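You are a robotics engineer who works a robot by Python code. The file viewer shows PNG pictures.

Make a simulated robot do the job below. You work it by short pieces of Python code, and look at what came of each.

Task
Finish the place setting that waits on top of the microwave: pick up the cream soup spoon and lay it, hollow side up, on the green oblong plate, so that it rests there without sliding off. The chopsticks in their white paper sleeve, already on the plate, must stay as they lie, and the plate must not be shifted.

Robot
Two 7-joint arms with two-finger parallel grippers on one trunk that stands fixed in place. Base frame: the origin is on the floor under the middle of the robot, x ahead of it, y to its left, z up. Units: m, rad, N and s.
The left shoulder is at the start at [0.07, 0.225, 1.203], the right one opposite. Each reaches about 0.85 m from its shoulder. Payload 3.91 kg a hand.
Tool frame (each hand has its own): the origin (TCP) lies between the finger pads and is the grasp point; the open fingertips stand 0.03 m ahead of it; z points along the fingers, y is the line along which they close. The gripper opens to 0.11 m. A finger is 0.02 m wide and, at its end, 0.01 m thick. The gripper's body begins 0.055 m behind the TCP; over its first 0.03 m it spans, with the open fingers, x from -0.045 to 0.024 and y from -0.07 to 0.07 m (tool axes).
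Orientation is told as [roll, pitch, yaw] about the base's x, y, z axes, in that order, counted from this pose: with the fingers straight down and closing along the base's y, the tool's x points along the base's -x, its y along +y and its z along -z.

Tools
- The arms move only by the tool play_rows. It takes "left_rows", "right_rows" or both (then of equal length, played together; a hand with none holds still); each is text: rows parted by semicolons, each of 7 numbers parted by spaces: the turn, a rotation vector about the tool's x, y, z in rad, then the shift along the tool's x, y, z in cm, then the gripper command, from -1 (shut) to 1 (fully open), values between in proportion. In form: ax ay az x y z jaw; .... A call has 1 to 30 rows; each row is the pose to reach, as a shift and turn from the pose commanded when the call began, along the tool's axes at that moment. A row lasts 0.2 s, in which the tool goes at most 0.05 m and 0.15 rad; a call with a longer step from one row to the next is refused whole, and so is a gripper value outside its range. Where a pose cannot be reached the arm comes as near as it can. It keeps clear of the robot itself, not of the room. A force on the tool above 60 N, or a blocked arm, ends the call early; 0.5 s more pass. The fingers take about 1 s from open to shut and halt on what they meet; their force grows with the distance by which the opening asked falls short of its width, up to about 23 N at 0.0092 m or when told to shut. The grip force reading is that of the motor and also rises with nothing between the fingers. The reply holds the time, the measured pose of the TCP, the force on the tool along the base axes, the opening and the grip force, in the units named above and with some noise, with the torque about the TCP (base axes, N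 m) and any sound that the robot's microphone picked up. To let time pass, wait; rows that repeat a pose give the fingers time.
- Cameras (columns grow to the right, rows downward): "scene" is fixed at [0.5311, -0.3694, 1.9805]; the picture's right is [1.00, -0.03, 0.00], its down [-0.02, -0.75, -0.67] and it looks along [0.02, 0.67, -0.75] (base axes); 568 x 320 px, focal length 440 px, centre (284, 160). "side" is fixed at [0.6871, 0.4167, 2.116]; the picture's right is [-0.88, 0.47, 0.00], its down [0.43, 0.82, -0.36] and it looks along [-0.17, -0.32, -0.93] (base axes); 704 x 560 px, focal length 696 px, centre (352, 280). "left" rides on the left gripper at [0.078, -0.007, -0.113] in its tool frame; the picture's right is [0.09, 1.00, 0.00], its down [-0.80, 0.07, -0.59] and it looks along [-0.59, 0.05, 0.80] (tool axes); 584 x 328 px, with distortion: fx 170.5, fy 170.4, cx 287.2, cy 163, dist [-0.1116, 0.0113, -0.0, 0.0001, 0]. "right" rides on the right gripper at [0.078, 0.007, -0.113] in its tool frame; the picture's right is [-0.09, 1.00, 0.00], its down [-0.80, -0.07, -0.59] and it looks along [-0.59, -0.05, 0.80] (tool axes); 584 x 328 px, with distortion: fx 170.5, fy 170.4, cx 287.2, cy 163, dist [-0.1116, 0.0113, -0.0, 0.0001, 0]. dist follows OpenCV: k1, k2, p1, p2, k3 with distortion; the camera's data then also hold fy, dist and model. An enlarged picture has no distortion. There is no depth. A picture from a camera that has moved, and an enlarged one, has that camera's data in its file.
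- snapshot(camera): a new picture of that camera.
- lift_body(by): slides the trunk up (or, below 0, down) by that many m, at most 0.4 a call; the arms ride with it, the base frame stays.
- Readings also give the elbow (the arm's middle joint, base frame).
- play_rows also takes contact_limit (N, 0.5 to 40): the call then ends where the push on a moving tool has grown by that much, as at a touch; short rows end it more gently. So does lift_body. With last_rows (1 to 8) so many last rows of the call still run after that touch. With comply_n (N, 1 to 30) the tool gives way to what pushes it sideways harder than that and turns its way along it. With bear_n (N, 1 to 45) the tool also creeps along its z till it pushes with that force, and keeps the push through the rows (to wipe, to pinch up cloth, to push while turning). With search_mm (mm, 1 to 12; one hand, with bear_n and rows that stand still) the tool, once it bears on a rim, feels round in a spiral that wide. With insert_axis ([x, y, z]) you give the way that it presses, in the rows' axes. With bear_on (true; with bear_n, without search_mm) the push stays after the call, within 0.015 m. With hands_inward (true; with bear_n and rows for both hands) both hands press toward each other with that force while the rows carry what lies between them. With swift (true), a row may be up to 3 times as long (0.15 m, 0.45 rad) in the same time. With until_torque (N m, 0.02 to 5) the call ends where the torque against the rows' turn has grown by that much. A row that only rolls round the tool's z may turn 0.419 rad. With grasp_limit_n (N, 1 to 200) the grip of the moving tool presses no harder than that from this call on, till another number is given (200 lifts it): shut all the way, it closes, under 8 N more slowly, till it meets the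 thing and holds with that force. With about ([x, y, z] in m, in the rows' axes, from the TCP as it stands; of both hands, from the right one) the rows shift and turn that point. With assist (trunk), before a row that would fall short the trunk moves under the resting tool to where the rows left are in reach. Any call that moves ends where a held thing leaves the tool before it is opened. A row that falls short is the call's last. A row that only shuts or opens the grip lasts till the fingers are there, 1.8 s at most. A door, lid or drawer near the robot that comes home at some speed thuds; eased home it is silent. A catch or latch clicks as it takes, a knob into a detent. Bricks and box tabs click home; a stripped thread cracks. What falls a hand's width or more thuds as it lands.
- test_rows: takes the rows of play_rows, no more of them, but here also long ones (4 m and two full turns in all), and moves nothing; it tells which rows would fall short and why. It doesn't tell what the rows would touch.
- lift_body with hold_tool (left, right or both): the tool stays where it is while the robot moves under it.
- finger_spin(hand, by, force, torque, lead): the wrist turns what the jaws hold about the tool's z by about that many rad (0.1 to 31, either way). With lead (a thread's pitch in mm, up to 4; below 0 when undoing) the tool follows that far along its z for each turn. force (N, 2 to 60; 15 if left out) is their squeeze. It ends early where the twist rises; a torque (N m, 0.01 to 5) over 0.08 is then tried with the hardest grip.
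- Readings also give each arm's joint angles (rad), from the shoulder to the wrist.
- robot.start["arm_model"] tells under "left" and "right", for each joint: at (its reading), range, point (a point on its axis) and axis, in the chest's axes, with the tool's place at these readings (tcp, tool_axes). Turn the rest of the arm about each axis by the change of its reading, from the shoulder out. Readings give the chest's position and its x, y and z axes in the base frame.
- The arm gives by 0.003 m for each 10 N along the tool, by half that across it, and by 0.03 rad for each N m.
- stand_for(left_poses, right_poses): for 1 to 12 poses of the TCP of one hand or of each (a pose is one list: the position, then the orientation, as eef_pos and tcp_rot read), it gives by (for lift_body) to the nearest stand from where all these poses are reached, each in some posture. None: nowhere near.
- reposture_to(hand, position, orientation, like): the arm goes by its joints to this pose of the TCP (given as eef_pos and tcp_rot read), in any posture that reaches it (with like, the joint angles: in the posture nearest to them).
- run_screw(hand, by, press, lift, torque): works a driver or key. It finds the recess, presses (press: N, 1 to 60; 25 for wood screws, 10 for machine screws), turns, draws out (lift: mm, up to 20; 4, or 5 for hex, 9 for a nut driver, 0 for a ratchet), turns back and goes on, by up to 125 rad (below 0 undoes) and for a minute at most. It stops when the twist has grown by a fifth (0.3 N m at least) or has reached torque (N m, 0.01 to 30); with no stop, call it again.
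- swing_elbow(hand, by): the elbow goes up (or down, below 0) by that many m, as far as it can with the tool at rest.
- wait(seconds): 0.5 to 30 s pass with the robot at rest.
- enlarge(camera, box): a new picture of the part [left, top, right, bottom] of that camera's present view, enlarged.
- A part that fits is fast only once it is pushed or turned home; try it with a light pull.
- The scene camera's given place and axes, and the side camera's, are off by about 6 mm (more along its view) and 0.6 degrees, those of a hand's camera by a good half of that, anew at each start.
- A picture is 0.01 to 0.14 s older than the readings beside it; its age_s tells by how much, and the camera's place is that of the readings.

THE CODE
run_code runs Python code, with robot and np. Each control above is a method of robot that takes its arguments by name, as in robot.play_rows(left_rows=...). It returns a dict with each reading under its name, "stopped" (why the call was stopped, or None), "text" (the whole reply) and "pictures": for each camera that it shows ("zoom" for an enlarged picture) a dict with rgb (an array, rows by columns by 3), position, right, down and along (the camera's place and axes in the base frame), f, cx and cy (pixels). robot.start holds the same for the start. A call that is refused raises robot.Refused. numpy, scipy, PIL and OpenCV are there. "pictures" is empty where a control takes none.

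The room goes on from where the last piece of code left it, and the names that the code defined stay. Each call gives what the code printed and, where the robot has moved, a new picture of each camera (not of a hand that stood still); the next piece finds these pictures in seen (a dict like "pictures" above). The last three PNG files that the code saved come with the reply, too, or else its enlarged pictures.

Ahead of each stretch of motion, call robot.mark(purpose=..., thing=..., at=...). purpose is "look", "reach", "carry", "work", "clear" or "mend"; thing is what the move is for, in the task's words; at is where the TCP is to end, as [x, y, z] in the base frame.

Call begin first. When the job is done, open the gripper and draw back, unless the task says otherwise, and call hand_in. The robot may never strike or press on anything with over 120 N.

Request:
begin()

```text
The code runs in /workdir/runs/start0.
t: 0.0
left_eef_pos: [0.2358, 0.1993, 1.3746]
left_tcp_rot: [-0.003, 0.0, 0.0]
left_force: [-0.4, 0.7, -0.1]
left_torque: [-0.01, -0.04, -0.01]
left_grip_width: 0.11
left_gripper_force: 0.1
left_joint angles: [0.422, 2.55, 0.342, 1.927, 0.927, 2.011, -1.676]
left_elbow: [-0.0159, 0.3874, 1.4415]
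right_eef_pos: [0.3065, -0.0315, 1.4099]
right_tcp_rot: [0.0, 0.003, -0.001]
right_force: [0.0, -0.4, 0.7]
right_torque: [-0.04, 0.0, 0.0]
right_grip_width: 0.1099
right_gripper_force: 0.1
right_joint angles: [2.916, 0.312, -2.159, 1.449, 0.981, 2.009, -1.237]
right_elbow: [0.1465, -0.2981, 1.4857]
trunk travel left (down, up): [-0.698, 0.242]
chest position: [0.002, 0.0008, 1.2025]
chest axes: [[1.0, 0.0, -0.002], [0.0, 1.0, -0.0007], [0.002, 0.0007, 1.0]]
at 0 s; pictures: scene, right, left, side
```

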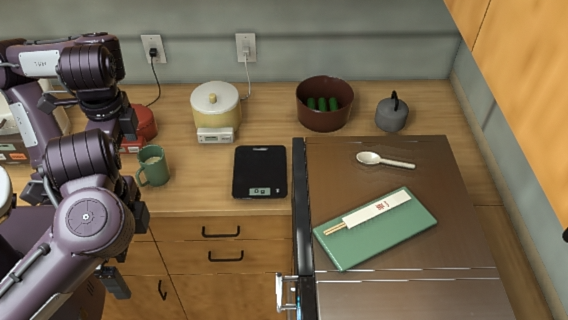

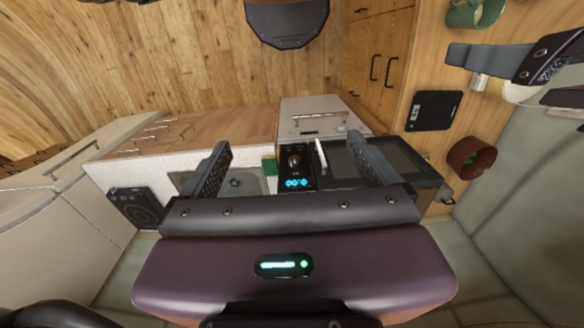

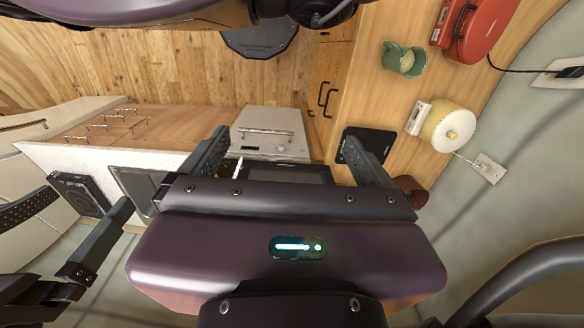

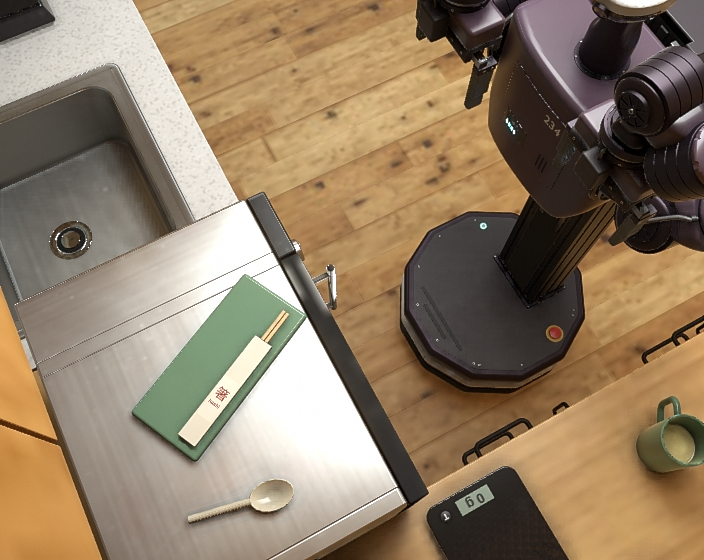

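```python
import numpy as np, cv2
from PIL import Image
print(robot.start.keys())
for k,v in robot.start['pictures'].items():
    print(k,{a:b for a,b in v.items() if a!='rgb'})
z1=robot.enlarge(camera='scene',box=[300,130,460,280])['pictures']['zoom']
z2=robot.enlarge(camera='side',box=[110,250,350,550])['pictures']['zoom']
for z in (z1,z2):
    print(z['rgb'].shape,{a:b for a,b in z.items() if a!='rgb'})
print(robot.start['arm_model'])
```

```text
dict_keys(['stopped', 'text', 't', 'left_eef_pos', 'left_tcp_rot', 'left_force', 'left_torque', 'left_grip_width', 'left_gripper_force', 'left_joint angles', 'left_elbow', 'right_eef_pos', 'right_tcp_rot', 'right_force', 'right_torque', 'right_grip_width', 'right_gripper_force', 'right_joint angles', 'right_elbow', 'trunk travel left (down, up)', 'chest position', 'chest axes', 'pictures', 'arm_model'])
scene {'position': array([ 0.5311, -0.3694,  1.9805]), 'right': array([ 0.9997, -0.0264,  0.    ]), 'down': array([-0.0197, -0.7456, -0.6661]), 'along': array([ 0.0176,  0.6659, -0.7458]), 'f': 439.6, 'cx': 284.0, 'cy': 160.0, 'age_s': 0.078}
right {'position': array([ 0.2266, -0.0246,  1.5247]), 'right': array([ 8.770e-02,  9.961e-01, -1.000e-04]), 'down': array([ 0.8019, -0.0707,  0.5933]), 'along': array([ 0.591 , -0.0521, -0.805 ]), 'f': 170.5, 'cx': 287.2, 'cy': 163.0, 'fy': 170.4, 'dist': array([-1.116e-01,  1.130e-02, -0.000e+00,  1.000e-04,  0.000e+00]), 'model': 'radial', 'age_s': 0.042}
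left {'position': array([0.1564, 0.1922, 1.4873]), 'right': array([-0.0878,  0.9961, -0.0018]), 'down': array([0.8011, 0.0716, 0.5942]), 'along': array([ 0.592 ,  0.0506, -0.8043]), 'f': 170.5, 'cx': 287.2, 'cy': 163.0, 'fy': 170.4, 'dist': array([-1.116e-01,  1.130e-02, -0.000e+00,  1.000e-04,  0.000e+00]), 'model': 'radial', 'age_s': 0.02}
side {'position': array([0.6871, 0.4167, 2.116 ]), 'right': array([-0.8848,  0.466 ,  0.    ]), 'down': array([ 0.4345,  0.825 , -0.3612]), 'along': array([-0.1683, -0.3196, -0.9325]), 'f': 696.5, 'cx': 352.0, 'cy': 280.0, 'age_s': 0.097}
(320, 568, 3) {'position': array([ 0.5311, -0.3694,  1.9805]), 'right': array([ 0.9997, -0.0264,  0.    ]), 'down': array([-0.0197, -0.7456, -0.6661]), 'along': array([ 0.0176,  0.6659, -0.7458]), 'f': 937.8, 'cx': 79.2, 'cy': 64.0, 'age_s': 0.078}
(560, 704, 3) {'position': array([0.6871, 0.4167, 2.116 ]), 'right': array([-0.8848,  0.466 ,  0.    ]), 'down': array([ 0.4345,  0.825 , -0.3612]), 'along': array([-0.1683, -0.3196, -0.9325]), 'f': 1300.2, 'cx': 579.7, 'cy': 56.0, 'age_s': 0.097}
{'left': {'at': [0.42202, 2.55045, 0.34278, 1.92597, 0.92694, 2.01097, -1.67621], 'range': [[-1.15192, 2.96706], [-0.40143, 2.56563], [-2.56563, 2.56563], [0.03491, 2.51327], [-1.46608, 1.46608], [-2.00713, 2.00713], [-3.00197, 3.00197]], 'point': [[0.0676, 0.1541, 0.0004], [0.0676, 0.2241, 0.0005], [0.0369, 0.2742, 0.0686], [-0.0192, 0.3855, 0.2388], [0.2225, 0.2641, 0.3309], [0.2295, 0.1967, 0.363], [0.2297, 0.1966, 0.308]], 'axis': [[0.0, -1.0, -0.0007], [0.9115, -0.0003, 0.4114], [0.3416, -0.5567, -0.7573], [0.5223, 0.7823, -0.3395], [0.0485, -0.4247, -0.904], [0.9944, 0.1052, 0.004], [-0.0041, 0.001, 1.0]], 'slides': [False, False, False, False, False, False, False], 'tcp': [0.2302, 0.1965, 0.173], 'tool_axes':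 [[-1.0, 0.0001, -0.0041], [0.0001, 1.0, -0.001], [0.0041, -0.001, -1.0]]}, 'right': {'at': [2.91592, 0.31259, -2.15984, 1.44845, 0.98053, 2.00957, -1.23779], 'range': [[-1.15192, 2.96706], [-0.40143, 2.56563], [-2.56563, 2.56563], [0.03491, 2.51327], [-1.46608, 1.46608], [-2.00713, 2.00713], [-3.00197, 3.00197]], 'point': [[0.0676, -0.1559, 0.0002], [0.0676, -0.2259, 0.0002], [0.0866, -0.2536, 0.0836], [0.1429, -0.3026, 0.281], [0.3223, -0.0976, 0.3672], [0.3, -0.0334, 0.399], [0.3001, -0.0334, 0.344]], 'axis': [[0.0, -1.0, -0.0007], [0.9751, 0.0002, -0.2219], [0.2111, -0.3083, 0.9276], [-0.7729, 0.5283, 0.3515], [0.1365, -0.4025, 0.9052], [-0.945, -0.327, -0.0029], [0.0027, 0.0012, -1.0]], 'slides': [False, False, False, False, False, False, False], 'tcp': [0.3005, -0.0332, 0.209], 'tool_axes': [[-1.0, -0.0001, -0.0027], [-0.0001, 1.0, 0.0012], [0.0027, 0.0012, -1.0]]}}
at 0 s; pictures: 002_zoom.png, 003_zoom.png
```

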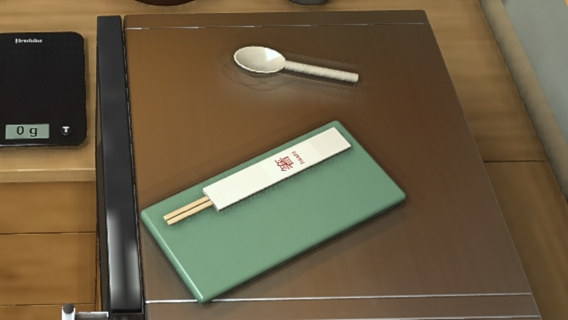

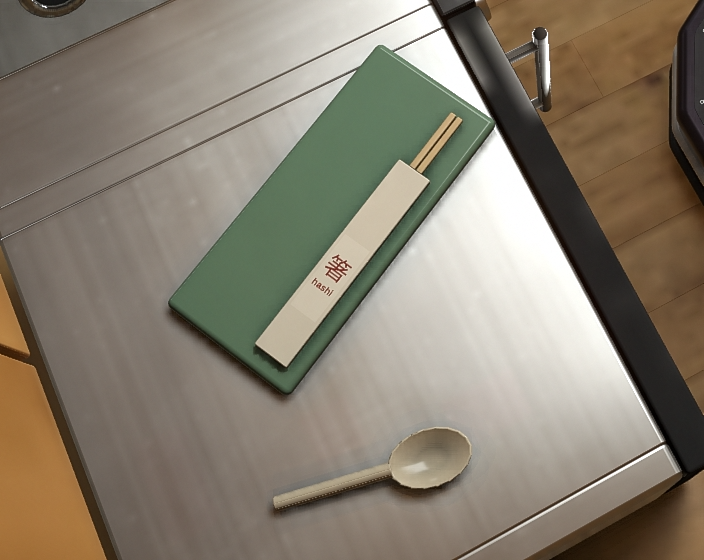

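```python
def zoom(cam,box):
    z=robot.enlarge(camera=cam,box=box)['pictures']['zoom']; return z
zs1=zoom('scene',[345,138,425,183])
zs2=zoom('side',[178,455,303,555])
zs3=zoom('scene',[305,180,445,275])
for z in (zs1,zs2,zs3):
    print(z['rgb'].shape,{a:b for a,b in z.items() if a in('f','cx','cy')})
```

```text
(320, 568, 3) {'f': 3121.1, 'cx': -433.1, 'cy': 156.4}
(560, 704, 3) {'f': 3900.7, 'cx': 976.4, 'cy': -980.0}
(320, 568, 3) {'f': 1480.7, 'cx': -22.5, 'cy': -67.4}
at 0 s; pictures: 004_zoom.png, 005_zoom.png, 006_zoom.png
```

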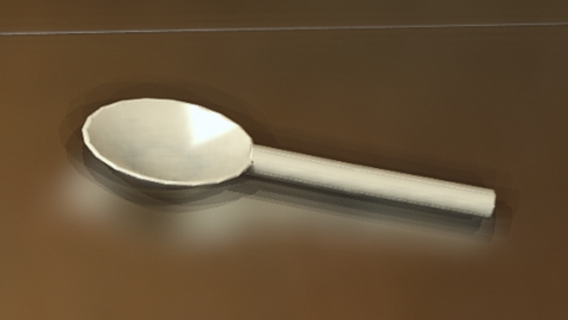

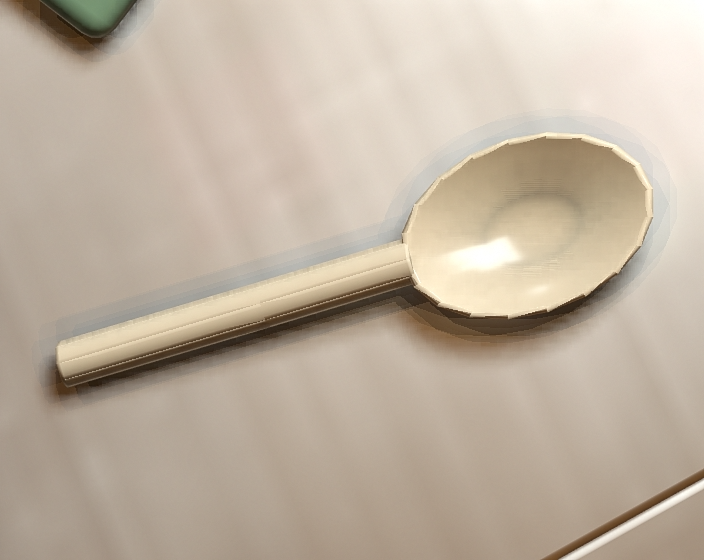

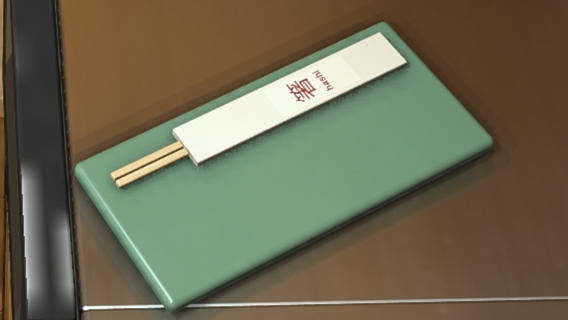

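```python
zs4=zoom('side',[120,265,320,470])
print({a:b for a,b in zs4.items() if a in('f','cx','cy')})
def ray(c,u,v):
    d=c['along']+c['right']*(u-c['cx'])/c['f']+c['down']*(v-c['cy'])/c['f']
    return c['position'],d/np.linalg.norm(d)
def tri(*obs):
    A=np.zeros((3,3));b=np.zeros(3);rs=[]
    for c,u,v in obs:
        p,d=ray(c,u,v);M=np.eye(3)-np.outer(d,d);A+=M;b+=M@p;rs.append((p,M))
    x=np.linalg.solve(A,b)
    return x,[round(float(np.linalg.norm(M@(x-p))),4) for p,M in rs]
def onz(c,u,v,z):
    p,d=ray(c,u,v);return p+d*(z-p[2])/d[2]
def proj(c,P):
    q=np.array(P)-c['position'];w=q@c['along']
    return np.array([c['cx']+c['f']*(q@c['right'])/w,c['cy']+c['f']*(q@c['down'])/w])
np.set_printoptions(precision=4,suppress=True)
print('handle end',tri((zs1,494,200),(zs2,60,358)))
print('neck',tri((zs1,253,155),(zs2,408,258)))
print('tip',tri((zs1,83,127),(zs2,652,197)))
print('bowl c',tri((zs1,168,142),(zs2,529,225)))
```

```text
{'f': 1902.8, 'cx': 712.6, 'cy': 41.0}
handle end (array([0.8501, 0.2911, 1.2105]), [0.0014, 0.0014])
neck (array([0.7732, 0.3083, 1.2157]), [0.0014, 0.0014])
tip (array([0.7195, 0.3219, 1.2159]), [0.0009, 0.0009])
bowl c (array([0.7464, 0.3146, 1.2159]), [0.0012, 0.0012])
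at 0 s; pictures: 007_zoom.png
```

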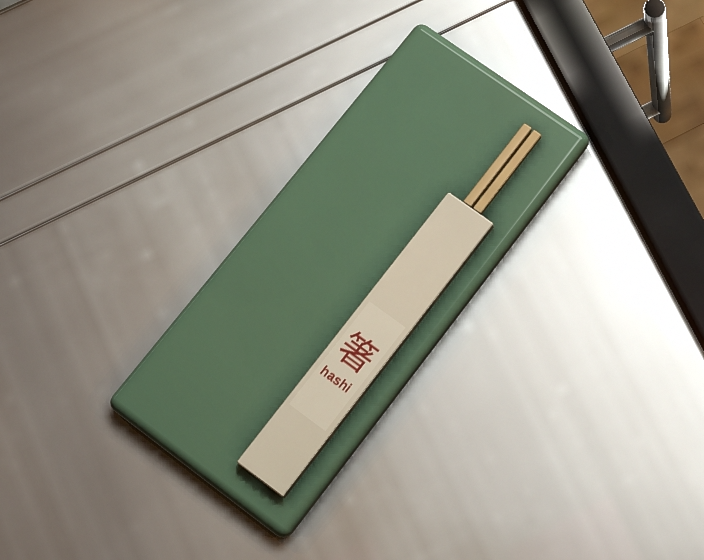

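```python
P={}
for n,a,b in [('A',(77,166),(586,140)),('B',(384,23),(285,533)),('C',(492,141),(112,404)),('D',(172,305),(419,27)),
 ('s1',(174,129),(492,223)),('s2',(380,32),(283,496)),('s3',(407,62),(238,462)),('s4',(197,162),(449,193)),
 ('tip1',(111,174),(541,132)),('tip2',(117,183),(524,124))]:
    P[n],e=tri((zs3,*a),(zs4,*b));print(n,P[n],e)
for a,b in ['AB','BC','CD','DA']:
    d=P[b]-P[a];print(a,b,np.linalg.norm(d),np.degrees(np.arctan2(d[1],d[0])))
S=robot.start['pictures']
print('mw line1 end', tri((z1,128,28),(z2,665,443)))
print('mw line2 end', tri((z1,147,301),(z2,443,27)))
zz=zoom('side',[380,470,440,520]); zy=zoom('scene',[285,125,335,155]); zx=zoom('scene',[415,125,465,155])
```

```text
A [0.6047 0.1243 1.2121] [0.0001, 0.0001]
B [0.8143 0.2303 1.2114] [0.0012, 0.0012]
C [0.8629 0.1368 1.2103] [0.0005, 0.0005]
D [0.6527 0.0302 1.2119] [0.0004, 0.0004]
s1 [0.6651 0.1438 1.2209] [0.0004, 0.0004]
s2 [0.8072 0.2163 1.2199] [0.001, 0.001]
s3 [0.8196 0.1921 1.2194] [0.001, 0.001]
s4 [0.6769 0.1201 1.22  ] [0.0, 0.0]
tip1 [0.6237 0.1128 1.2204] [0.0004, 0.0004]
tip2 [0.628  0.1057 1.2212] [0.001, 0.001]
A B 0.23484499857521648 26.83335321783041
B C 0.10537738971822672 -62.534944327646635
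C D 0.2357065544516218 -153.1062735389108
D A 0.105614803155141 116.9984023982057
mw line1 end (array([0.6045, 0.3781, 1.2044]), [0.0025, 0.0025])
mw line2 end (array([0.6032, 0.0348, 1.2036]), [0.0, 0.0])
at 0 s; pictures: 008_zoom.png, 009_zoom.png, 010_zoom.png
```

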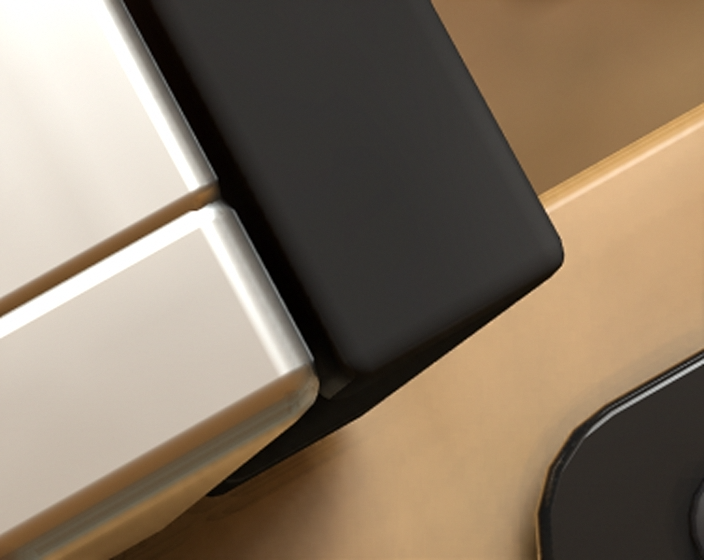

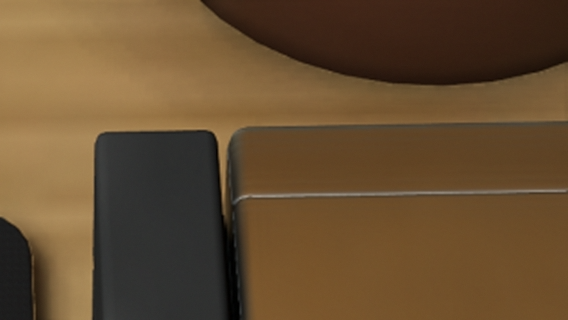

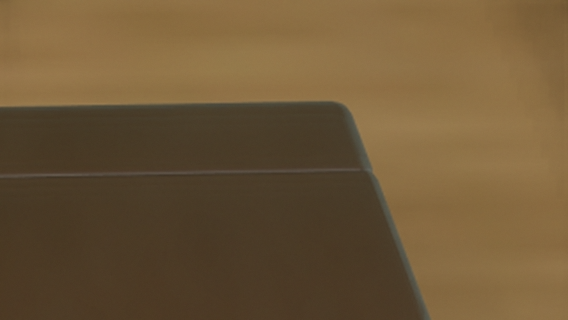

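```python
from scipy.spatial.transform import Rotation as Rot
def plane(c,a,b):
    p,d1=ray(c,*a);_,d2=ray(c,*b);n=np.cross(d1,d2);n/=np.linalg.norm(n);return n,n@p
n1,d1=plane(S['scene'],(444,0),(568,255)); n2,d2=plane(S['side'],(0,292),(103,560))
for y in (0.0,0.15,0.3):
    print(y,np.linalg.solve(np.array([n1,n2,[0,1,0]]),[d1,d2,y]))
R0=np.diag([-1.,1,-1])
def Rtool(yaw,tilt,flip=False):
    R=Rot.from_euler('z',yaw,degrees=True).as_matrix()@Rot.from_euler('y',-tilt,degrees=True).as_matrix()@R0
    if flip: R=R@np.diag([-1.,-1,1])
    return R
def rpy(R): return Rot.from_matrix(R@R0.T).as_euler('xyz')
def Rfrom(r): return Rot.from_euler('xyz',r).as_matrix()@R0
for tilt in (15,20,25,30,35,40,45):
    Rg=Rtool(-13.3,tilt);Rp=Rtool(26.9,tilt)
    g=np.array([0.795,0.3035,1.209])-0.024*Rg[:,2]; p=np.array([0.762,0.127,1.219])-0.024*Rp[:,2]
    r=robot.stand_for(left_poses=[list(g)+list(rpy(Rg)),list(p)+list(rpy(Rp))])
    print(tilt,g,p,r['text'])
za=zoom('scene',[0,20,200,320]); zb=zoom('side',[400,0,704,260])
```

```text
0.0 [0.8662 0.     1.5322]
0.15 [0.8604 0.15   1.5451]
0.3 [0.8546 0.3    1.558 ]
15 [0.789  0.3049 1.2322] [0.7565 0.1242 1.2422] by: None
20 [0.787  0.3054 1.2316] [0.7547 0.1233 1.2416] by: None
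25 [0.7851 0.3058 1.2308] [0.753  0.1224 1.2408] by: None
30 [0.7833 0.3063 1.2298] [0.7513 0.1216 1.2398] by: None
35 [0.7816 0.3067 1.2287] [0.7497 0.1208 1.2387] by: 0.2
40 [0.78   0.307  1.2274] [0.7482 0.12   1.2374] by: 0.2
45 [0.7785 0.3074 1.226 ] [0.7469 0.1193 1.236 ] by: 0.1
at 0 s; pictures: scene, side, 018_zoom.png, 019_zoom.png
```

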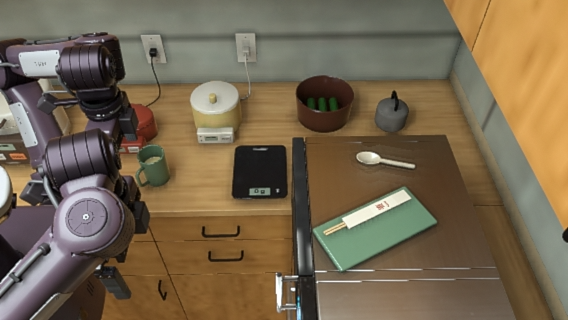

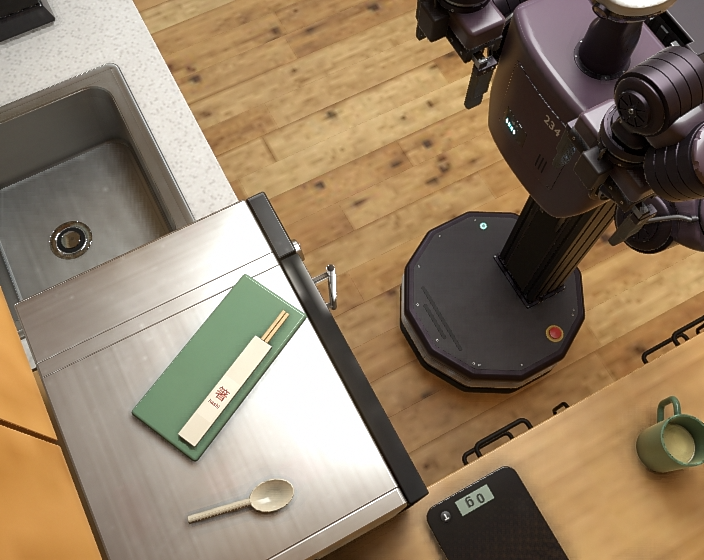

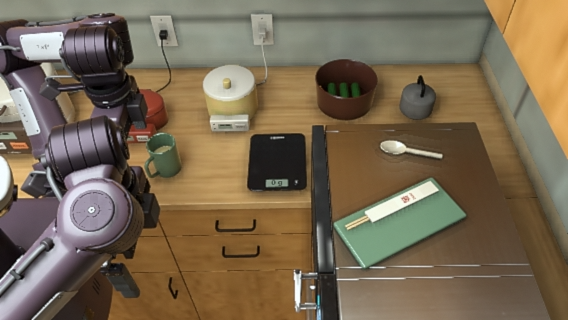

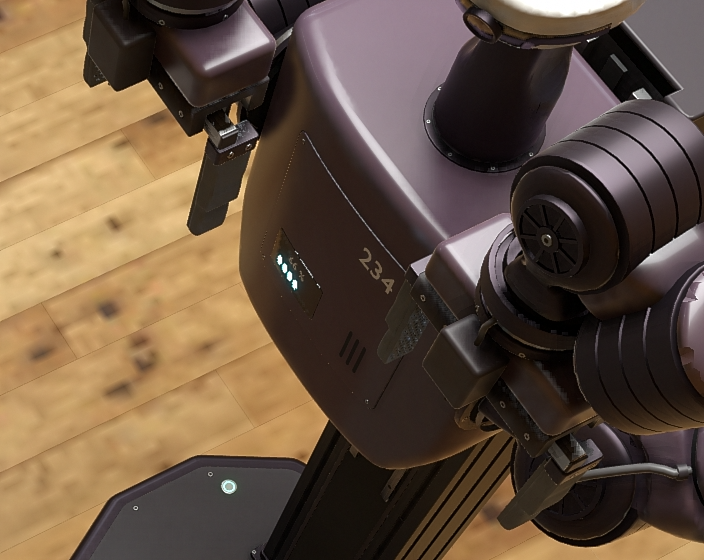

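```python
za=zoom('scene',[20,70,160,160])
st=robot.start
def toolpts(pos,R,pts): return [np.array(pos)+R@np.array(p) for p in pts]
im=za['rgb'].copy()
Rl=Rfrom(st['left_tcp_rot'])
for p in toolpts(st['left_eef_pos'],Rl,[[0.078,-0.007,-0.113],[0,0,0],[0,0.055,0.03],[0,-0.055,0.03],[0.024,0.07,-0.055],[-0.045,0.07,-0.055]]):
    u,v=proj(za,p); cv2.circle(im,(int(u),int(v)),3,(255,255,0),-1)
Image.fromarray(im).resize((1136,640),Image.LANCZOS).save('a.png')
AM=st['arm_model']['left']
def fk(q,chest=None):
    T=np.eye(4);pts=[]
    for i in range(7):
        a=np.array(AM['axis'][i]);a/=np.linalg.norm(a);p=np.array(AM['point'][i])
        pts.append((T@np.append(p,1))[:3])
        Ri=Rot.from_rotvec(a*(q[i]-AM['at'][i])).as_matrix()
        Ti=np.eye(4);Ti[:3,:3]=Ri;Ti[:3,3]=p-Ri@p
        T=T@Ti
    pos=(T@np.append(AM['tcp'],1))[:3];R=T[:3,:3]@np.array(AM['tool_axes']).T
    return pos,R,np.array(pts)
pos,R,pts=fk(AM['at']);print(pos,R,pts)
for a,b in [(1,3),(3,5),(1,5)]: print(np.linalg.norm(pts[a]-pts[b]))
for q3 in (0.035,0.3,0.5,0.7,1.0):
    q=list(AM['at']);q[3]=q3;_,_,pp=fk(q);print(q3,np.linalg.norm(pp[5]-pp[1]))
```

```text
[0.2302 0.1965 0.173 ] [[-1.      0.0001  0.0041]
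 [ 0.0001  1.     -0.001 ]
 [-0.0041 -0.001  -1.    ]] [[ 0.0676  0.1541  0.0004]
 [ 0.0676  0.2241  0.0005]
 [ 0.0369  0.2742  0.0686]
 [-0.0192  0.3855  0.2388]
 [ 0.2225  0.2641  0.3309]
 [ 0.2295  0.1967  0.363 ]
 [ 0.2297  0.1966  0.308 ]]
0.3006178471082514
0.33603983394829845
0.3979555502816866
0.035 0.6334367283793324
0.3 0.6317654465936775
0.5 0.6232450670778911
0.7 0.6085722306312079
1.0 0.5753773440275921
at 0 s; pictures: a.png
```

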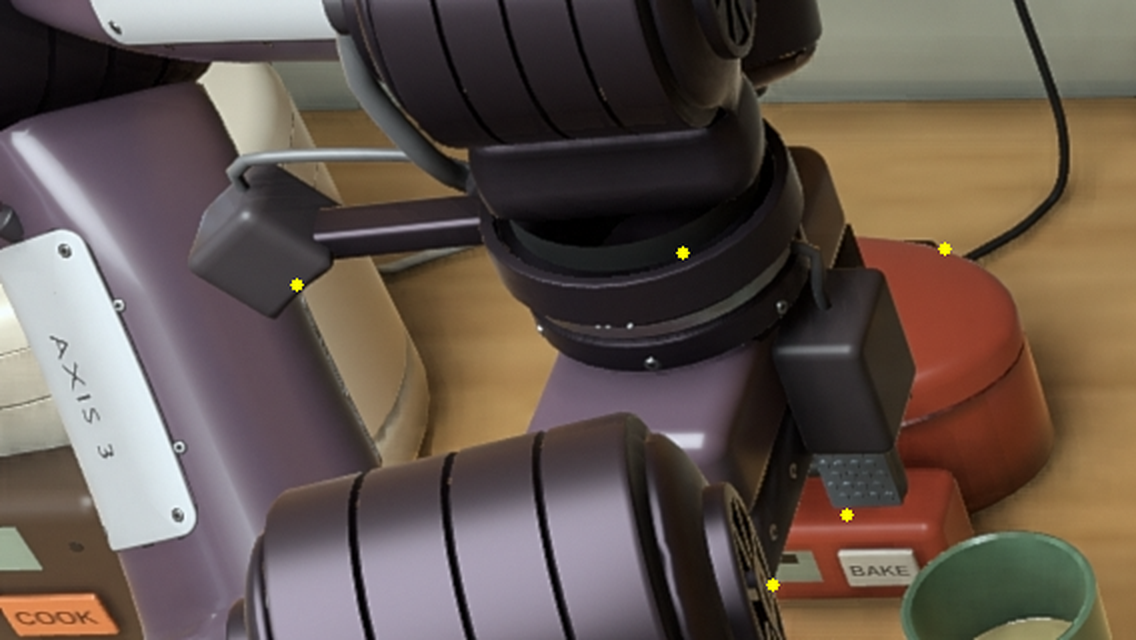

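```python
from scipy.spatial.transform import Slerp
def fmt(rows): return '; '.join(' '.join('%.4f'%x for x in r) for r in rows)
def row(p0,R0_,p,R,jaw):
    return list(Rot.from_matrix(R0_.T@R).as_rotvec())+list(100*R0_.T@(np.array(p)-p0))+[jaw]
def jaw_of(w): return 2*w/0.11-1
def smooth(n):
    t=np.arange(1,n+1)/n; return t*t*(3-2*t)
def bez(pts,s):
    pts=[np.array(p,float) for p in pts]
    while len(pts)>1: pts=[a*(1-s)+b*s for a,b in zip(pts[:-1],pts[1:])]
    return pts[0]
def path(p0,Ra,ctrl,Rb,n,j0,j1,rs=(0,1)):
    sl=Slerp([0,1],Rot.from_matrix([Ra,Rb]));out=[]
    for s in smooth(n):
        sr=float(np.clip((s-rs[0])/(rs[1]-rs[0]),0,1))
        out.append((bez([p0]+list(ctrl),s),sl(sr).as_matrix(),j0+(j1-j0)*s))
    return out
def torows(p0,Ra,pl):
    rows=[row(p0,Ra,*x) for x in pl]
    pp,RR=p0,Ra;ms=mr=0
    for p,R,j in pl:
        ms=max(ms,np.linalg.norm(p-pp));mr=max(mr,Rot.from_matrix(RR.T@R).magnitude());pp,RR=p,R
    return fmt(rows),round(ms,4),round(mr,4)
TH=40
neck=np.array([0.7732,0.3083,1.2157]);hend=np.array([0.8501,0.2911,1.2105]);tip=np.array([0.7195,0.3219,1.2159])
ds=(hend-tip)[:2];ds/=np.linalg.norm(ds);yawS=np.degrees(np.arctan2(ds[1],ds[0]));print(yawS)
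Rg=Rtool(yawS,TH);Rp=Rtool(26.9,TH)
g=np.array([*(neck[:2]+ds*(0.021-0.0116)),1.204+0.0304])
pre=g+np.array([*(-ds*0.03),0.06])
pl_=np.array([0.745,0.119,1.243])
print(g,pre)
for h in (0.1,0.15,0.2):
    p0=np.array(st['left_eef_pos'])+[0,0,h];Ra=Rfrom(st['left_tcp_rot'])
    a=path(p0,Ra,[p0+[0.2,0.04,0],pre+[-0.1,0.02,0.08],pre],Rg,22,1,jaw_of(0.04))
    a+=[(g,Rg,0),(g+[0,0,0.05],Rg,0),((g+pl_)/2+[0,0,0.05],Rtool(7,TH),0),(pl_+[0,0,0.04],Rp,0),(pl_,Rp,0)]
    t,ms,mr=torows(p0,Ra,a)
    # same relative rows apply after the trunk has risen by h
    print(h,robot.test_rows(left_rows=t)['text'])
```

```text
-13.269859733146587
[0.7823 0.3061 1.2344] [0.7532 0.313  1.2944]
0.1 left hand would fall short: row 3, 4, 5, 6, 7, 8, 9, 10, 11, 12, 13, 14, 15, 16, 17, 18, 19, 20, 21, 22, 23, 24, 25, 26, 27 (row 3: joint 2, 6 at its end (1 is at the shoulder); short by 0.01 m and 0.017 rad; another posture of the arm reaches the last pose; with assist the robot looks for a place from which the rows are in reach)
0.15 left hand would fall short: row 3, 4, 5, 6, 7, 8, 9, 10, 11, 12, 13, 14, 15, 16, 17, 18, 19, 20, 21, 22, 23, 24, 25, 26, 27 (row 3: joint 2, 6 at its end (1 is at the shoulder); short by 0.01 m and 0.017 rad; another posture of the arm reaches the last pose; with assist the robot looks for a place from which the rows are in reach)
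0.2 left hand would fall short: row 3, 4, 5, 6, 7, 8, 9, 10, 11, 12, 13, 14, 15, 16, 17, 18, 19, 20, 21, 22, 23, 24, 25, 26, 27 (row 3: joint 2, 6 at its end (1 is at the shoulder); short by 0.01 m and 0.017 rad; another posture of the arm reaches the last pose; with assist the robot looks for a place from which the rows are in reach)
at 0 s; pictures: scene, side
```

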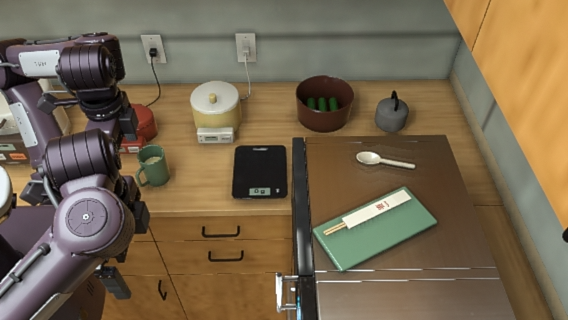

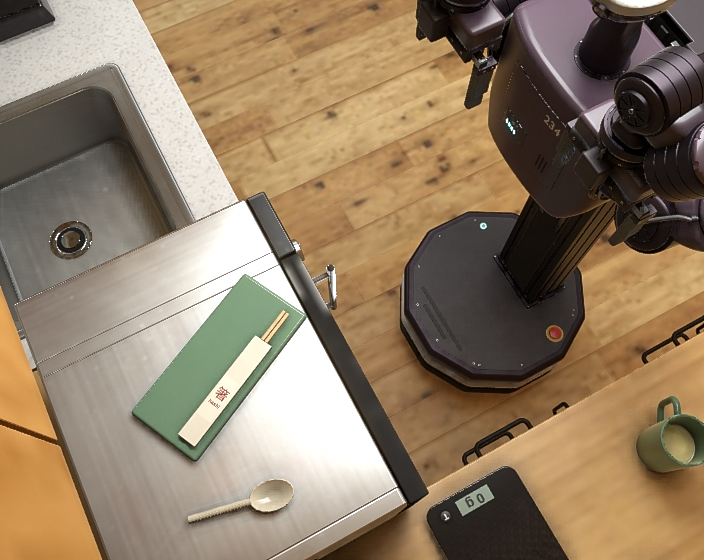

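```python
from scipy.optimize import least_squares
lo=np.array(AM['range'])[:,0];hi=np.array(AM['range'])[:,1]
C0=np.array(st['chest position']);CA=np.array(st['chest axes']).T
def ik(p,R,q0,h,w=0.02,mid=0.0):
    pc=CA.T@(np.array(p)-C0-[0,0,h]);Rc=CA.T@R
    def f(q):
        a,b,_=fk(q)
        return np.concatenate([(a-pc)*10,Rot.from_matrix(b@Rc.T).as_rotvec()*2,w*(q-q0),mid*((q-(lo+hi)/2)/(hi-lo)*2)**3])
    r=least_squares(f,np.clip(q0,lo+1e-4,hi-1e-4),bounds=(lo,hi))
    a,b,pts=fk(r.x)
    return r.x,np.linalg.norm(a-pc),Rot.from_matrix(b@Rc.T).magnitude(),CA@pts[3]+C0+[0,0,h]
q0=np.array(AM['at'])
h=0.17
p0=np.array(st['left_eef_pos'])+[0,0,h];Ra=Rfrom(st['left_tcp_rot'])
for name,ctrl,rs in [('a',[p0+[0.2,0.04,0],pre+[-0.1,0.02,0.08],pre],(0,1)),('b',[p0+[0.15,0.04,-0.12],pre+[-0.15,0.02,0.05],pre],(0,0.7))]:
    a=path(p0,Ra,ctrl,Rg,22,1,jaw_of(0.04),rs)
    a+=[(g,Rg,0),(g+[0,0,0.05],Rg,0),((g+pl_)/2+[0,0,0.05],Rtool(7,TH),0),(pl_+[0,0,0.04],Rp,0),(pl_,Rp,0)]
    q=q0.copy()
    for p,R,j in a:
        q,e,er,el=ik(p,R,q,h);print(p,np.round(q,2),round(e,4),round(er,3),el)
    print(robot.test_rows(left_rows=torows(p0,Ra,a)[0])['text'])
```

```text
[0.2394 0.2    1.5446] [ 0.41  2.57  0.32  1.91  0.97  2.01 -1.67] 0.0001 0.001 [-0.0142  0.3829  1.6143]
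[0.2498 0.2022 1.5443] [ 0.37  2.57  0.32  1.89  1.05  2.01 -1.61] 0.0007 0.008 [-0.0047  0.383   1.6174]
[0.2663 0.2058 1.5433] [ 0.31  2.57  0.31  1.85  1.17  2.01 -1.53] 0.0016 0.024 [0.0099 0.3831 1.6213]
[0.2884 0.2109 1.5409] [ 0.24  2.57  0.31  1.81  1.3   2.01 -1.44] 0.0026 0.049 [0.0287 0.3832 1.625 ]
[0.3153 0.2175 1.5364] [ 0.15  2.57  0.3   1.74  1.44  2.01 -1.37] 0.0037 0.082 [0.0508 0.3833 1.6275]
[0.3463 0.2256 1.5292] [ 0.05  2.57  0.29  1.65  1.47  2.01 -1.41] 0.0082 0.122 [0.0748 0.3834 1.6281]
[0.3805 0.235  1.5189] [-0.06  2.57  0.29  1.55  1.47  2.01 -1.49] 0.0143 0.173 [0.103  0.3834 1.626 ]
[0.4172 0.2454 1.5056] [-0.18  2.57  0.3   1.42  1.47  2.01 -1.57] 0.0199 0.225 [0.135  0.3832 1.6197]
[0.4553 0.2565 1.4892] [-0.33  2.57  0.33  1.27  1.47  2.01 -1.66] 0.025 0.273 [0.1696 0.3829 1.6081]
[0.4939 0.2677 1.4703] [-0.48  2.57  0.37  1.11  1.47  2.01 -1.75] 0.0293 0.313 [0.205  0.3822 1.5902]
[0.532  0.2787 1.4495] [-0.65  2.57  0.42  0.94  1.47  2.01 -1.85] 0.0331 0.346 [0.239  0.3813 1.5656]
[0.5687 0.2888 1.4276] [-0.82  2.57  0.5   0.76  1.47  2.01 -1.95] 0.0366 0.373 [0.2688 0.3802 1.5358]
[0.6032 0.2976 1.4054] [-0.97  2.57  0.59  0.58  1.47  2.01 -2.05] 0.0413 0.396 [0.2919 0.3789 1.504 ]
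[0.6349 0.3048 1.3839] [-1.1   2.57  0.68  0.45  1.47  2.01 -2.15] 0.0493 0.421 [0.3074 0.3777 1.4752]
[0.663  0.3101 1.3638] [-1.15  2.57  0.38  0.33  1.47  1.58 -2.37] 0.0606 0.425 [0.3107 0.3821 1.4596]
[0.6875 0.3136 1.3457] [-1.15  2.57  0.21  0.39  1.21  1.3  -2.73] 0.0605 0.448 [0.3095 0.3848 1.458 ]
[0.7079 0.3154 1.33  ] [-1.1   2.57  0.16  0.54  0.95  1.15 -3.  ] 0.0543 0.463 [0.3047 0.3855 1.4692]
[0.7244 0.3158 1.3172] [-1.15  2.57  0.16  0.51  0.97  1.08 -3.  ] 0.0569 0.46 [0.3091 0.3856 1.4576]
[0.737  0.3152 1.3072] [-1.15  2.57  0.14  0.54  0.96  1.01 -3.  ] 0.0592 0.466 [0.3089 0.386  1.4574]
[0.746  0.3142 1.3001] [-1.15  2.57  0.12  0.55  0.96  0.97 -3.  ] 0.0618 0.473 [0.3088 0.3862 1.4573]
[0.7513 0.3134 1.2959] [-1.15  2.57  0.12  0.57  0.95  0.94 -3.  ] 0.0637 0.479 [0.3087 0.3863 1.4573]
[0.7532 0.313  1.2944] [-1.15  2.57  0.11  0.57  0.95  0.93 -3.  ] 0.0644 0.481 [0.3087 0.3863 1.4573]
[0.7823 0.3061 1.2344] [-1.15  2.57  0.09  0.71  0.85  0.79 -3.  ] 0.0813 0.559 [0.3085 0.3867 1.4571]
[0.7823 0.3061 1.2844] [-1.15  2.57  0.13  0.61  0.89  0.87 -3.  ] 0.0768 0.519 [0.3089 0.386  1.4574]
[0.7637 0.2126 1.2887] [-0.8   2.57  0.71  1.63 -0.66 -0.16 -3.  ] 0.0727 0.632 [0.2663 0.3773 1.5414]
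[0.745 0.119 1.283] [-1.09  2.57  1.19  1.61 -1.05 -0.37 -3.  ] 0.0849 0.475 [0.3046 0.3727 1.4881]
[0.745 0.119 1.243] [-1.15  2.57  1.18  1.61 -1.03 -0.42 -3.  ] 0.0859 0.463 [0.3118 0.3727 1.4721]
left hand would fall short: row 3, 4, 5, 6, 7, 8, 9, 10, 11, 12, 13, 14, 15, 16, 17, 18, 19, 20, 21, 22, 23, 24, 25, 26, 27 (row 3: joint 2, 6 at its end (1 is at the shoulder); short by 0.01 m and 0.017 rad; another posture of the arm reaches the last pose; with assist the robot looks for a place from which the rows are in reach)
[0.2385 0.2    1.5424] [ 0.41  2.57  0.32  1.92  0.98  2.   -1.66] 0.0 0.0 [-0.015  0.383  1.614]
[0.2464 0.2022 1.5363] [ 0.38  2.57  0.31  1.92  1.11  2.01 -1.55] 0.0 0.0 [-0.0065  0.3832  1.6167]
[0.2591 0.2058 1.5266] [ 0.32  2.57  0.29  1.91  1.31  2.01 -1.39] 0.0007 0.01 [0.0074 0.3834 1.6205]
[0.2765 0.2109 1.5141] [ 0.26  2.57  0.27  1.89  1.47  2.01 -1.29] 0.0049 0.045 [0.023  0.3837 1.6237]
[0.2982 0.2175 1.4993] [ 0.2   2.57  0.25  1.85  1.47  2.01 -1.35] 0.0166 0.117 [0.0391 0.384  1.6259]
[0.3239 0.2256 1.4828] [ 0.11  2.57  0.24  1.78  1.47  2.01 -1.42] 0.0283 0.203 [0.0609 0.3843 1.6274]
[0.3532 0.235  1.4652] [ 0.    2.57  0.23  1.68  1.47  2.01 -1.5 ] 0.0386 0.292 [0.089  0.3845 1.6267]
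[0.3856 0.2454 1.4469] [-0.13  2.57  0.23  1.56  1.47  2.01 -1.59] 0.047 0.376 [0.1228 0.3844 1.6219]
[0.4205 0.2565 1.4286] [-0.29  2.57  0.25  1.41  1.47  2.01 -1.7 ] 0.0534 0.449 [0.1606 0.3841 1.6109]
[0.4571 0.2677 1.4106] [-0.46  2.57  0.3   1.23  1.47  2.01 -1.8 ] 0.0581 0.506 [0.1999 0.3833 1.5924]
[0.4945 0.2787 1.3933] [-0.65  2.57  0.37  1.03  1.47  2.01 -1.91] 0.0617 0.542 [0.2384 0.3822 1.5654]
[0.5319 0.2888 1.3769] [-0.85  2.57  0.48  0.79  1.47  2.01 -2.03] 0.0645 0.556 [0.2735 0.3806 1.5295]
[0.5685 0.2976 1.3617] [-1.03  2.57  0.56  0.56  1.47  1.94 -2.2 ] 0.0661 0.552 [0.2988 0.3794 1.491 ]
[0.6033 0.3048 1.3479] [-1.11  2.57  0.33  0.41  1.47  1.55 -2.45] 0.0692 0.521 [0.307  0.3828 1.4681]
[0.6357 0.3101 1.3356] [-1.15  2.57  0.18  0.35  1.47  1.33 -2.54] 0.0653 0.485 [0.3093 0.3852 1.4578]
[0.6651 0.3136 1.3249] [-1.15  2.57  0.11  0.42  1.27  1.17 -2.79] 0.0619 0.474 [0.3087 0.3864 1.4572]
[0.6908 0.3154 1.3157] [-1.13  2.57  0.11  0.53  1.05  1.08 -3.  ] 0.0561 0.467 [0.3066 0.3864 1.4629]
[0.7125 0.3158 1.3082] [-1.15  2.57  0.12  0.52  1.02  1.03 -3.  ] 0.056 0.461 [0.3087 0.3863 1.4573]
[0.7298 0.3152 1.3022] [-1.15  2.57  0.11  0.54  0.99  0.99 -3.  ] 0.0581 0.466 [0.3087 0.3864 1.4573]
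[0.7426 0.3142 1.2979] [-1.15  2.57  0.11  0.56  0.97  0.96 -3.  ] 0.0611 0.473 [0.3087 0.3864 1.4573]
[0.7504 0.3134 1.2953] [-1.15  2.57  0.11  0.57  0.96  0.94 -3.  ] 0.0635 0.479 [0.3087 0.3864 1.4573]
[0.7532 0.313  1.2944] [-1.15  2.57  0.11  0.57  0.95  0.93 -3.  ] 0.0644 0.481 [0.3087 0.3863 1.4573]
[0.7823 0.3061 1.2344] [-1.15  2.57  0.09  0.71  0.85  0.79 -3.  ] 0.0813 0.559 [0.3085 0.3867 1.4571]
[0.7823 0.3061 1.2844] [-1.15  2.57  0.13  0.61  0.89  0.87 -3.  ] 0.0768 0.519 [0.3089 0.386  1.4574]
[0.7637 0.2126 1.2887] [-0.8   2.57  0.71  1.63 -0.66 -0.16 -3.  ] 0.0727 0.632 [0.2663 0.3773 1.5414]
[0.745 0.119 1.283] [-1.09  2.57  1.19  1.61 -1.05 -0.37 -3.  ] 0.0849 0.475 [0.3046 0.3727 1.4881]
[0.745 0.119 1.243] [-1.15  2.57  1.18  1.61 -1.03 -0.42 -3.  ] 0.0859 0.463 [0.3118 0.3727 1.4721]
left hand would fall short: row 4, 5, 6, 7, 8, 9, 10, 11, 12, 13, 14, 15, 16, 17, 18, 19, 20, 21, 22, 23, 24, 25, 26, 27 (row 4: joint 2, 6 at its end (1 is at the shoulder); short by 0.022 m and 0.035 rad; another posture of the arm reaches the last pose; with assist the robot looks for a place from which the rows are in reach)
at 0 s; pictures: scene, side
```

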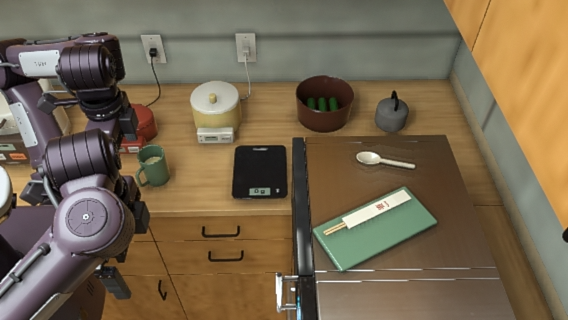

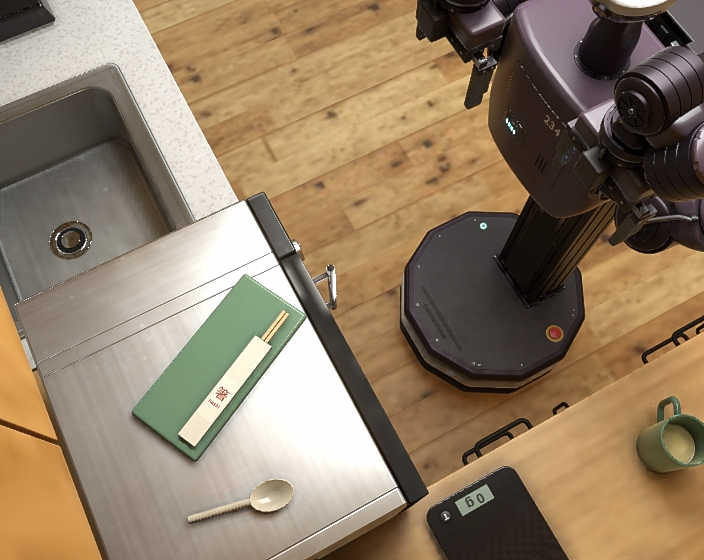

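```python
rng=np.random.default_rng(0)
h=0.17
sols=[]
for i in range(80):
    qs=lo+(hi-lo)*rng.random(7)
    q,e,er,el=ik(pre,Rg,qs,h,w=0.002)
    if e<0.001 and er<0.005 and not any(np.linalg.norm(q-s[0])<0.4 for s in sols): sols.append((q,el))
seq=[(g,Rg),(g+[0,0,0.05],Rg),((g+pl_)/2+[0,0,0.05],Rtool(7,TH)),(pl_+[0,0,0.04],Rp),(pl_,Rp)]
for q,el in sorted(sols,key=lambda s:np.linalg.norm(s[0]-q0)):
    qq=q.copy();me=0;mm=9
    for p,R in seq:
        qq,e,er,_=ik(p,R,qq,h);me=max(me,e);mm=min(mm,np.min(np.minimum(qq-lo,hi-qq)))
    tc=np.array([CA@fk(q0+(q-q0)*s)[0]+C0+[0,0,h] for s in np.linspace(0,1,21)])
    d=(tc[-1]-tc[0]);d/=np.linalg.norm(d);dev=np.linalg.norm((tc-tc[0])-np.outer((tc-tc[0])@d,d),axis=1).max()
    print(np.round(q,2),el,'dq',round(np.linalg.norm(q-q0),2),'err',round(me,4),'marg',round(mm,2),'dev',round(dev,3),'zmin',round(tc[:,2].min(),3))
```

```text
[ 2.09 -0.09  2.27  0.93  1.    0.17 -2.71] [0.3366 0.212  1.5101] dq 4.35 err 0.0101 marg 0.0 dev 0.705 zmin 1.098
[ 1.62 -0.18  1.06  0.74  1.34 -0.8  -2.08] [0.3668 0.1871 1.3974] dq 4.37 err 0.0 marg 0.0 dev 0.666 zmin 1.255
[ 2.2  -0.    2.57  1.01  0.78  0.36 -2.94] [0.3223 0.2355 1.5351] dq 4.45 err 0.0101 marg 0.0 dev 0.712 zmin 1.052
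[ 1.21 -0.04  0.3   1.    0.81 -1.51 -1.22] [0.3566 0.2174 1.2838] dq 4.57 err 0.0 marg 0.0 dev 0.589 zmin 1.294
[ 1.13 -0.02  0.31  1.1   0.41 -1.56 -0.85] [0.3492 0.2245 1.2622] dq 4.63 err 0.0 marg 0.19 dev 0.568 zmin 1.294
[-0.98  2.57  0.75  1.05 -0.64  0.43  2.08] [0.2935 0.3768 1.5038] dq 4.69 err 0.0648 marg 0.0 dev 0.186 zmin 1.294
[-1.12  2.51  1.07  0.99 -0.86  0.3   1.86] [0.3002 0.3887 1.4745] dq 4.74 err 0.0648 marg 0.0 dev 0.223 zmin 1.294
[ 1.1   0.01  0.38  1.12 -0.19 -1.56 -0.34] [0.3453 0.2362 1.2536] dq 4.83 err 0.0 marg 0.38 dev 0.551 zmin 1.294
[ 1.12  0.05  0.41  1.07 -0.53 -1.55 -0.04] [0.3468 0.2482 1.2589] dq 4.99 err 0.0 marg 0.37 dev 0.545 zmin 1.294
[ 1.53  0.58 -0.85  0.77 -1.29 -0.43  1.28] [0.3286 0.3774 1.3756] dq 5.24 err 0.0 marg 0.11 dev 0.374 zmin 1.294
[ 1.2   0.17  0.35  0.91 -1.04 -1.44  0.47] [0.3503 0.2832 1.2825] dq 5.26 err 0.0 marg 0.38 dev 0.531 zmin 1.294
[ 1.39  0.47 -0.38  0.74 -1.34 -0.8   1.08] [0.3387 0.3552 1.3423] dq 5.27 err 0.0 marg 0.26 dev 0.442 zmin 1.294
[ 1.67  0.64 -1.24  0.83 -1.21 -0.15  1.45] [0.3198 0.3884 1.4048] dq 5.29 err 0.0 marg 0.08 dev 0.321 zmin 1.294
[ 1.31  0.38 -0.07  0.76 -1.32 -1.06  0.92] [0.3448 0.3342 1.321 ] dq 5.32 err 0.0 marg 0.35 dev 0.483 zmin 1.294
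[ 1.86  0.66 -1.69  0.91 -1.05  0.12  1.65] [0.3092 0.3929 1.4412] dq 5.42 err 0.0 marg 0.11 dev 0.265 zmin 1.294
[ 2.01  0.64 -2.03  0.98 -0.89  0.28  1.84] [0.3012 0.3895 1.4707] dq 5.59 err 0.0 marg 0.17 dev 0.229 zmin 1.289
[ 2.18  0.56 -2.46  1.06 -0.59  0.45  2.13] [0.2923 0.3729 1.51  ] dq 5.9 err 0.0 marg 0.03 dev 0.19 zmin 1.273
at 0 s; pictures: none, as the robot has not moved
```

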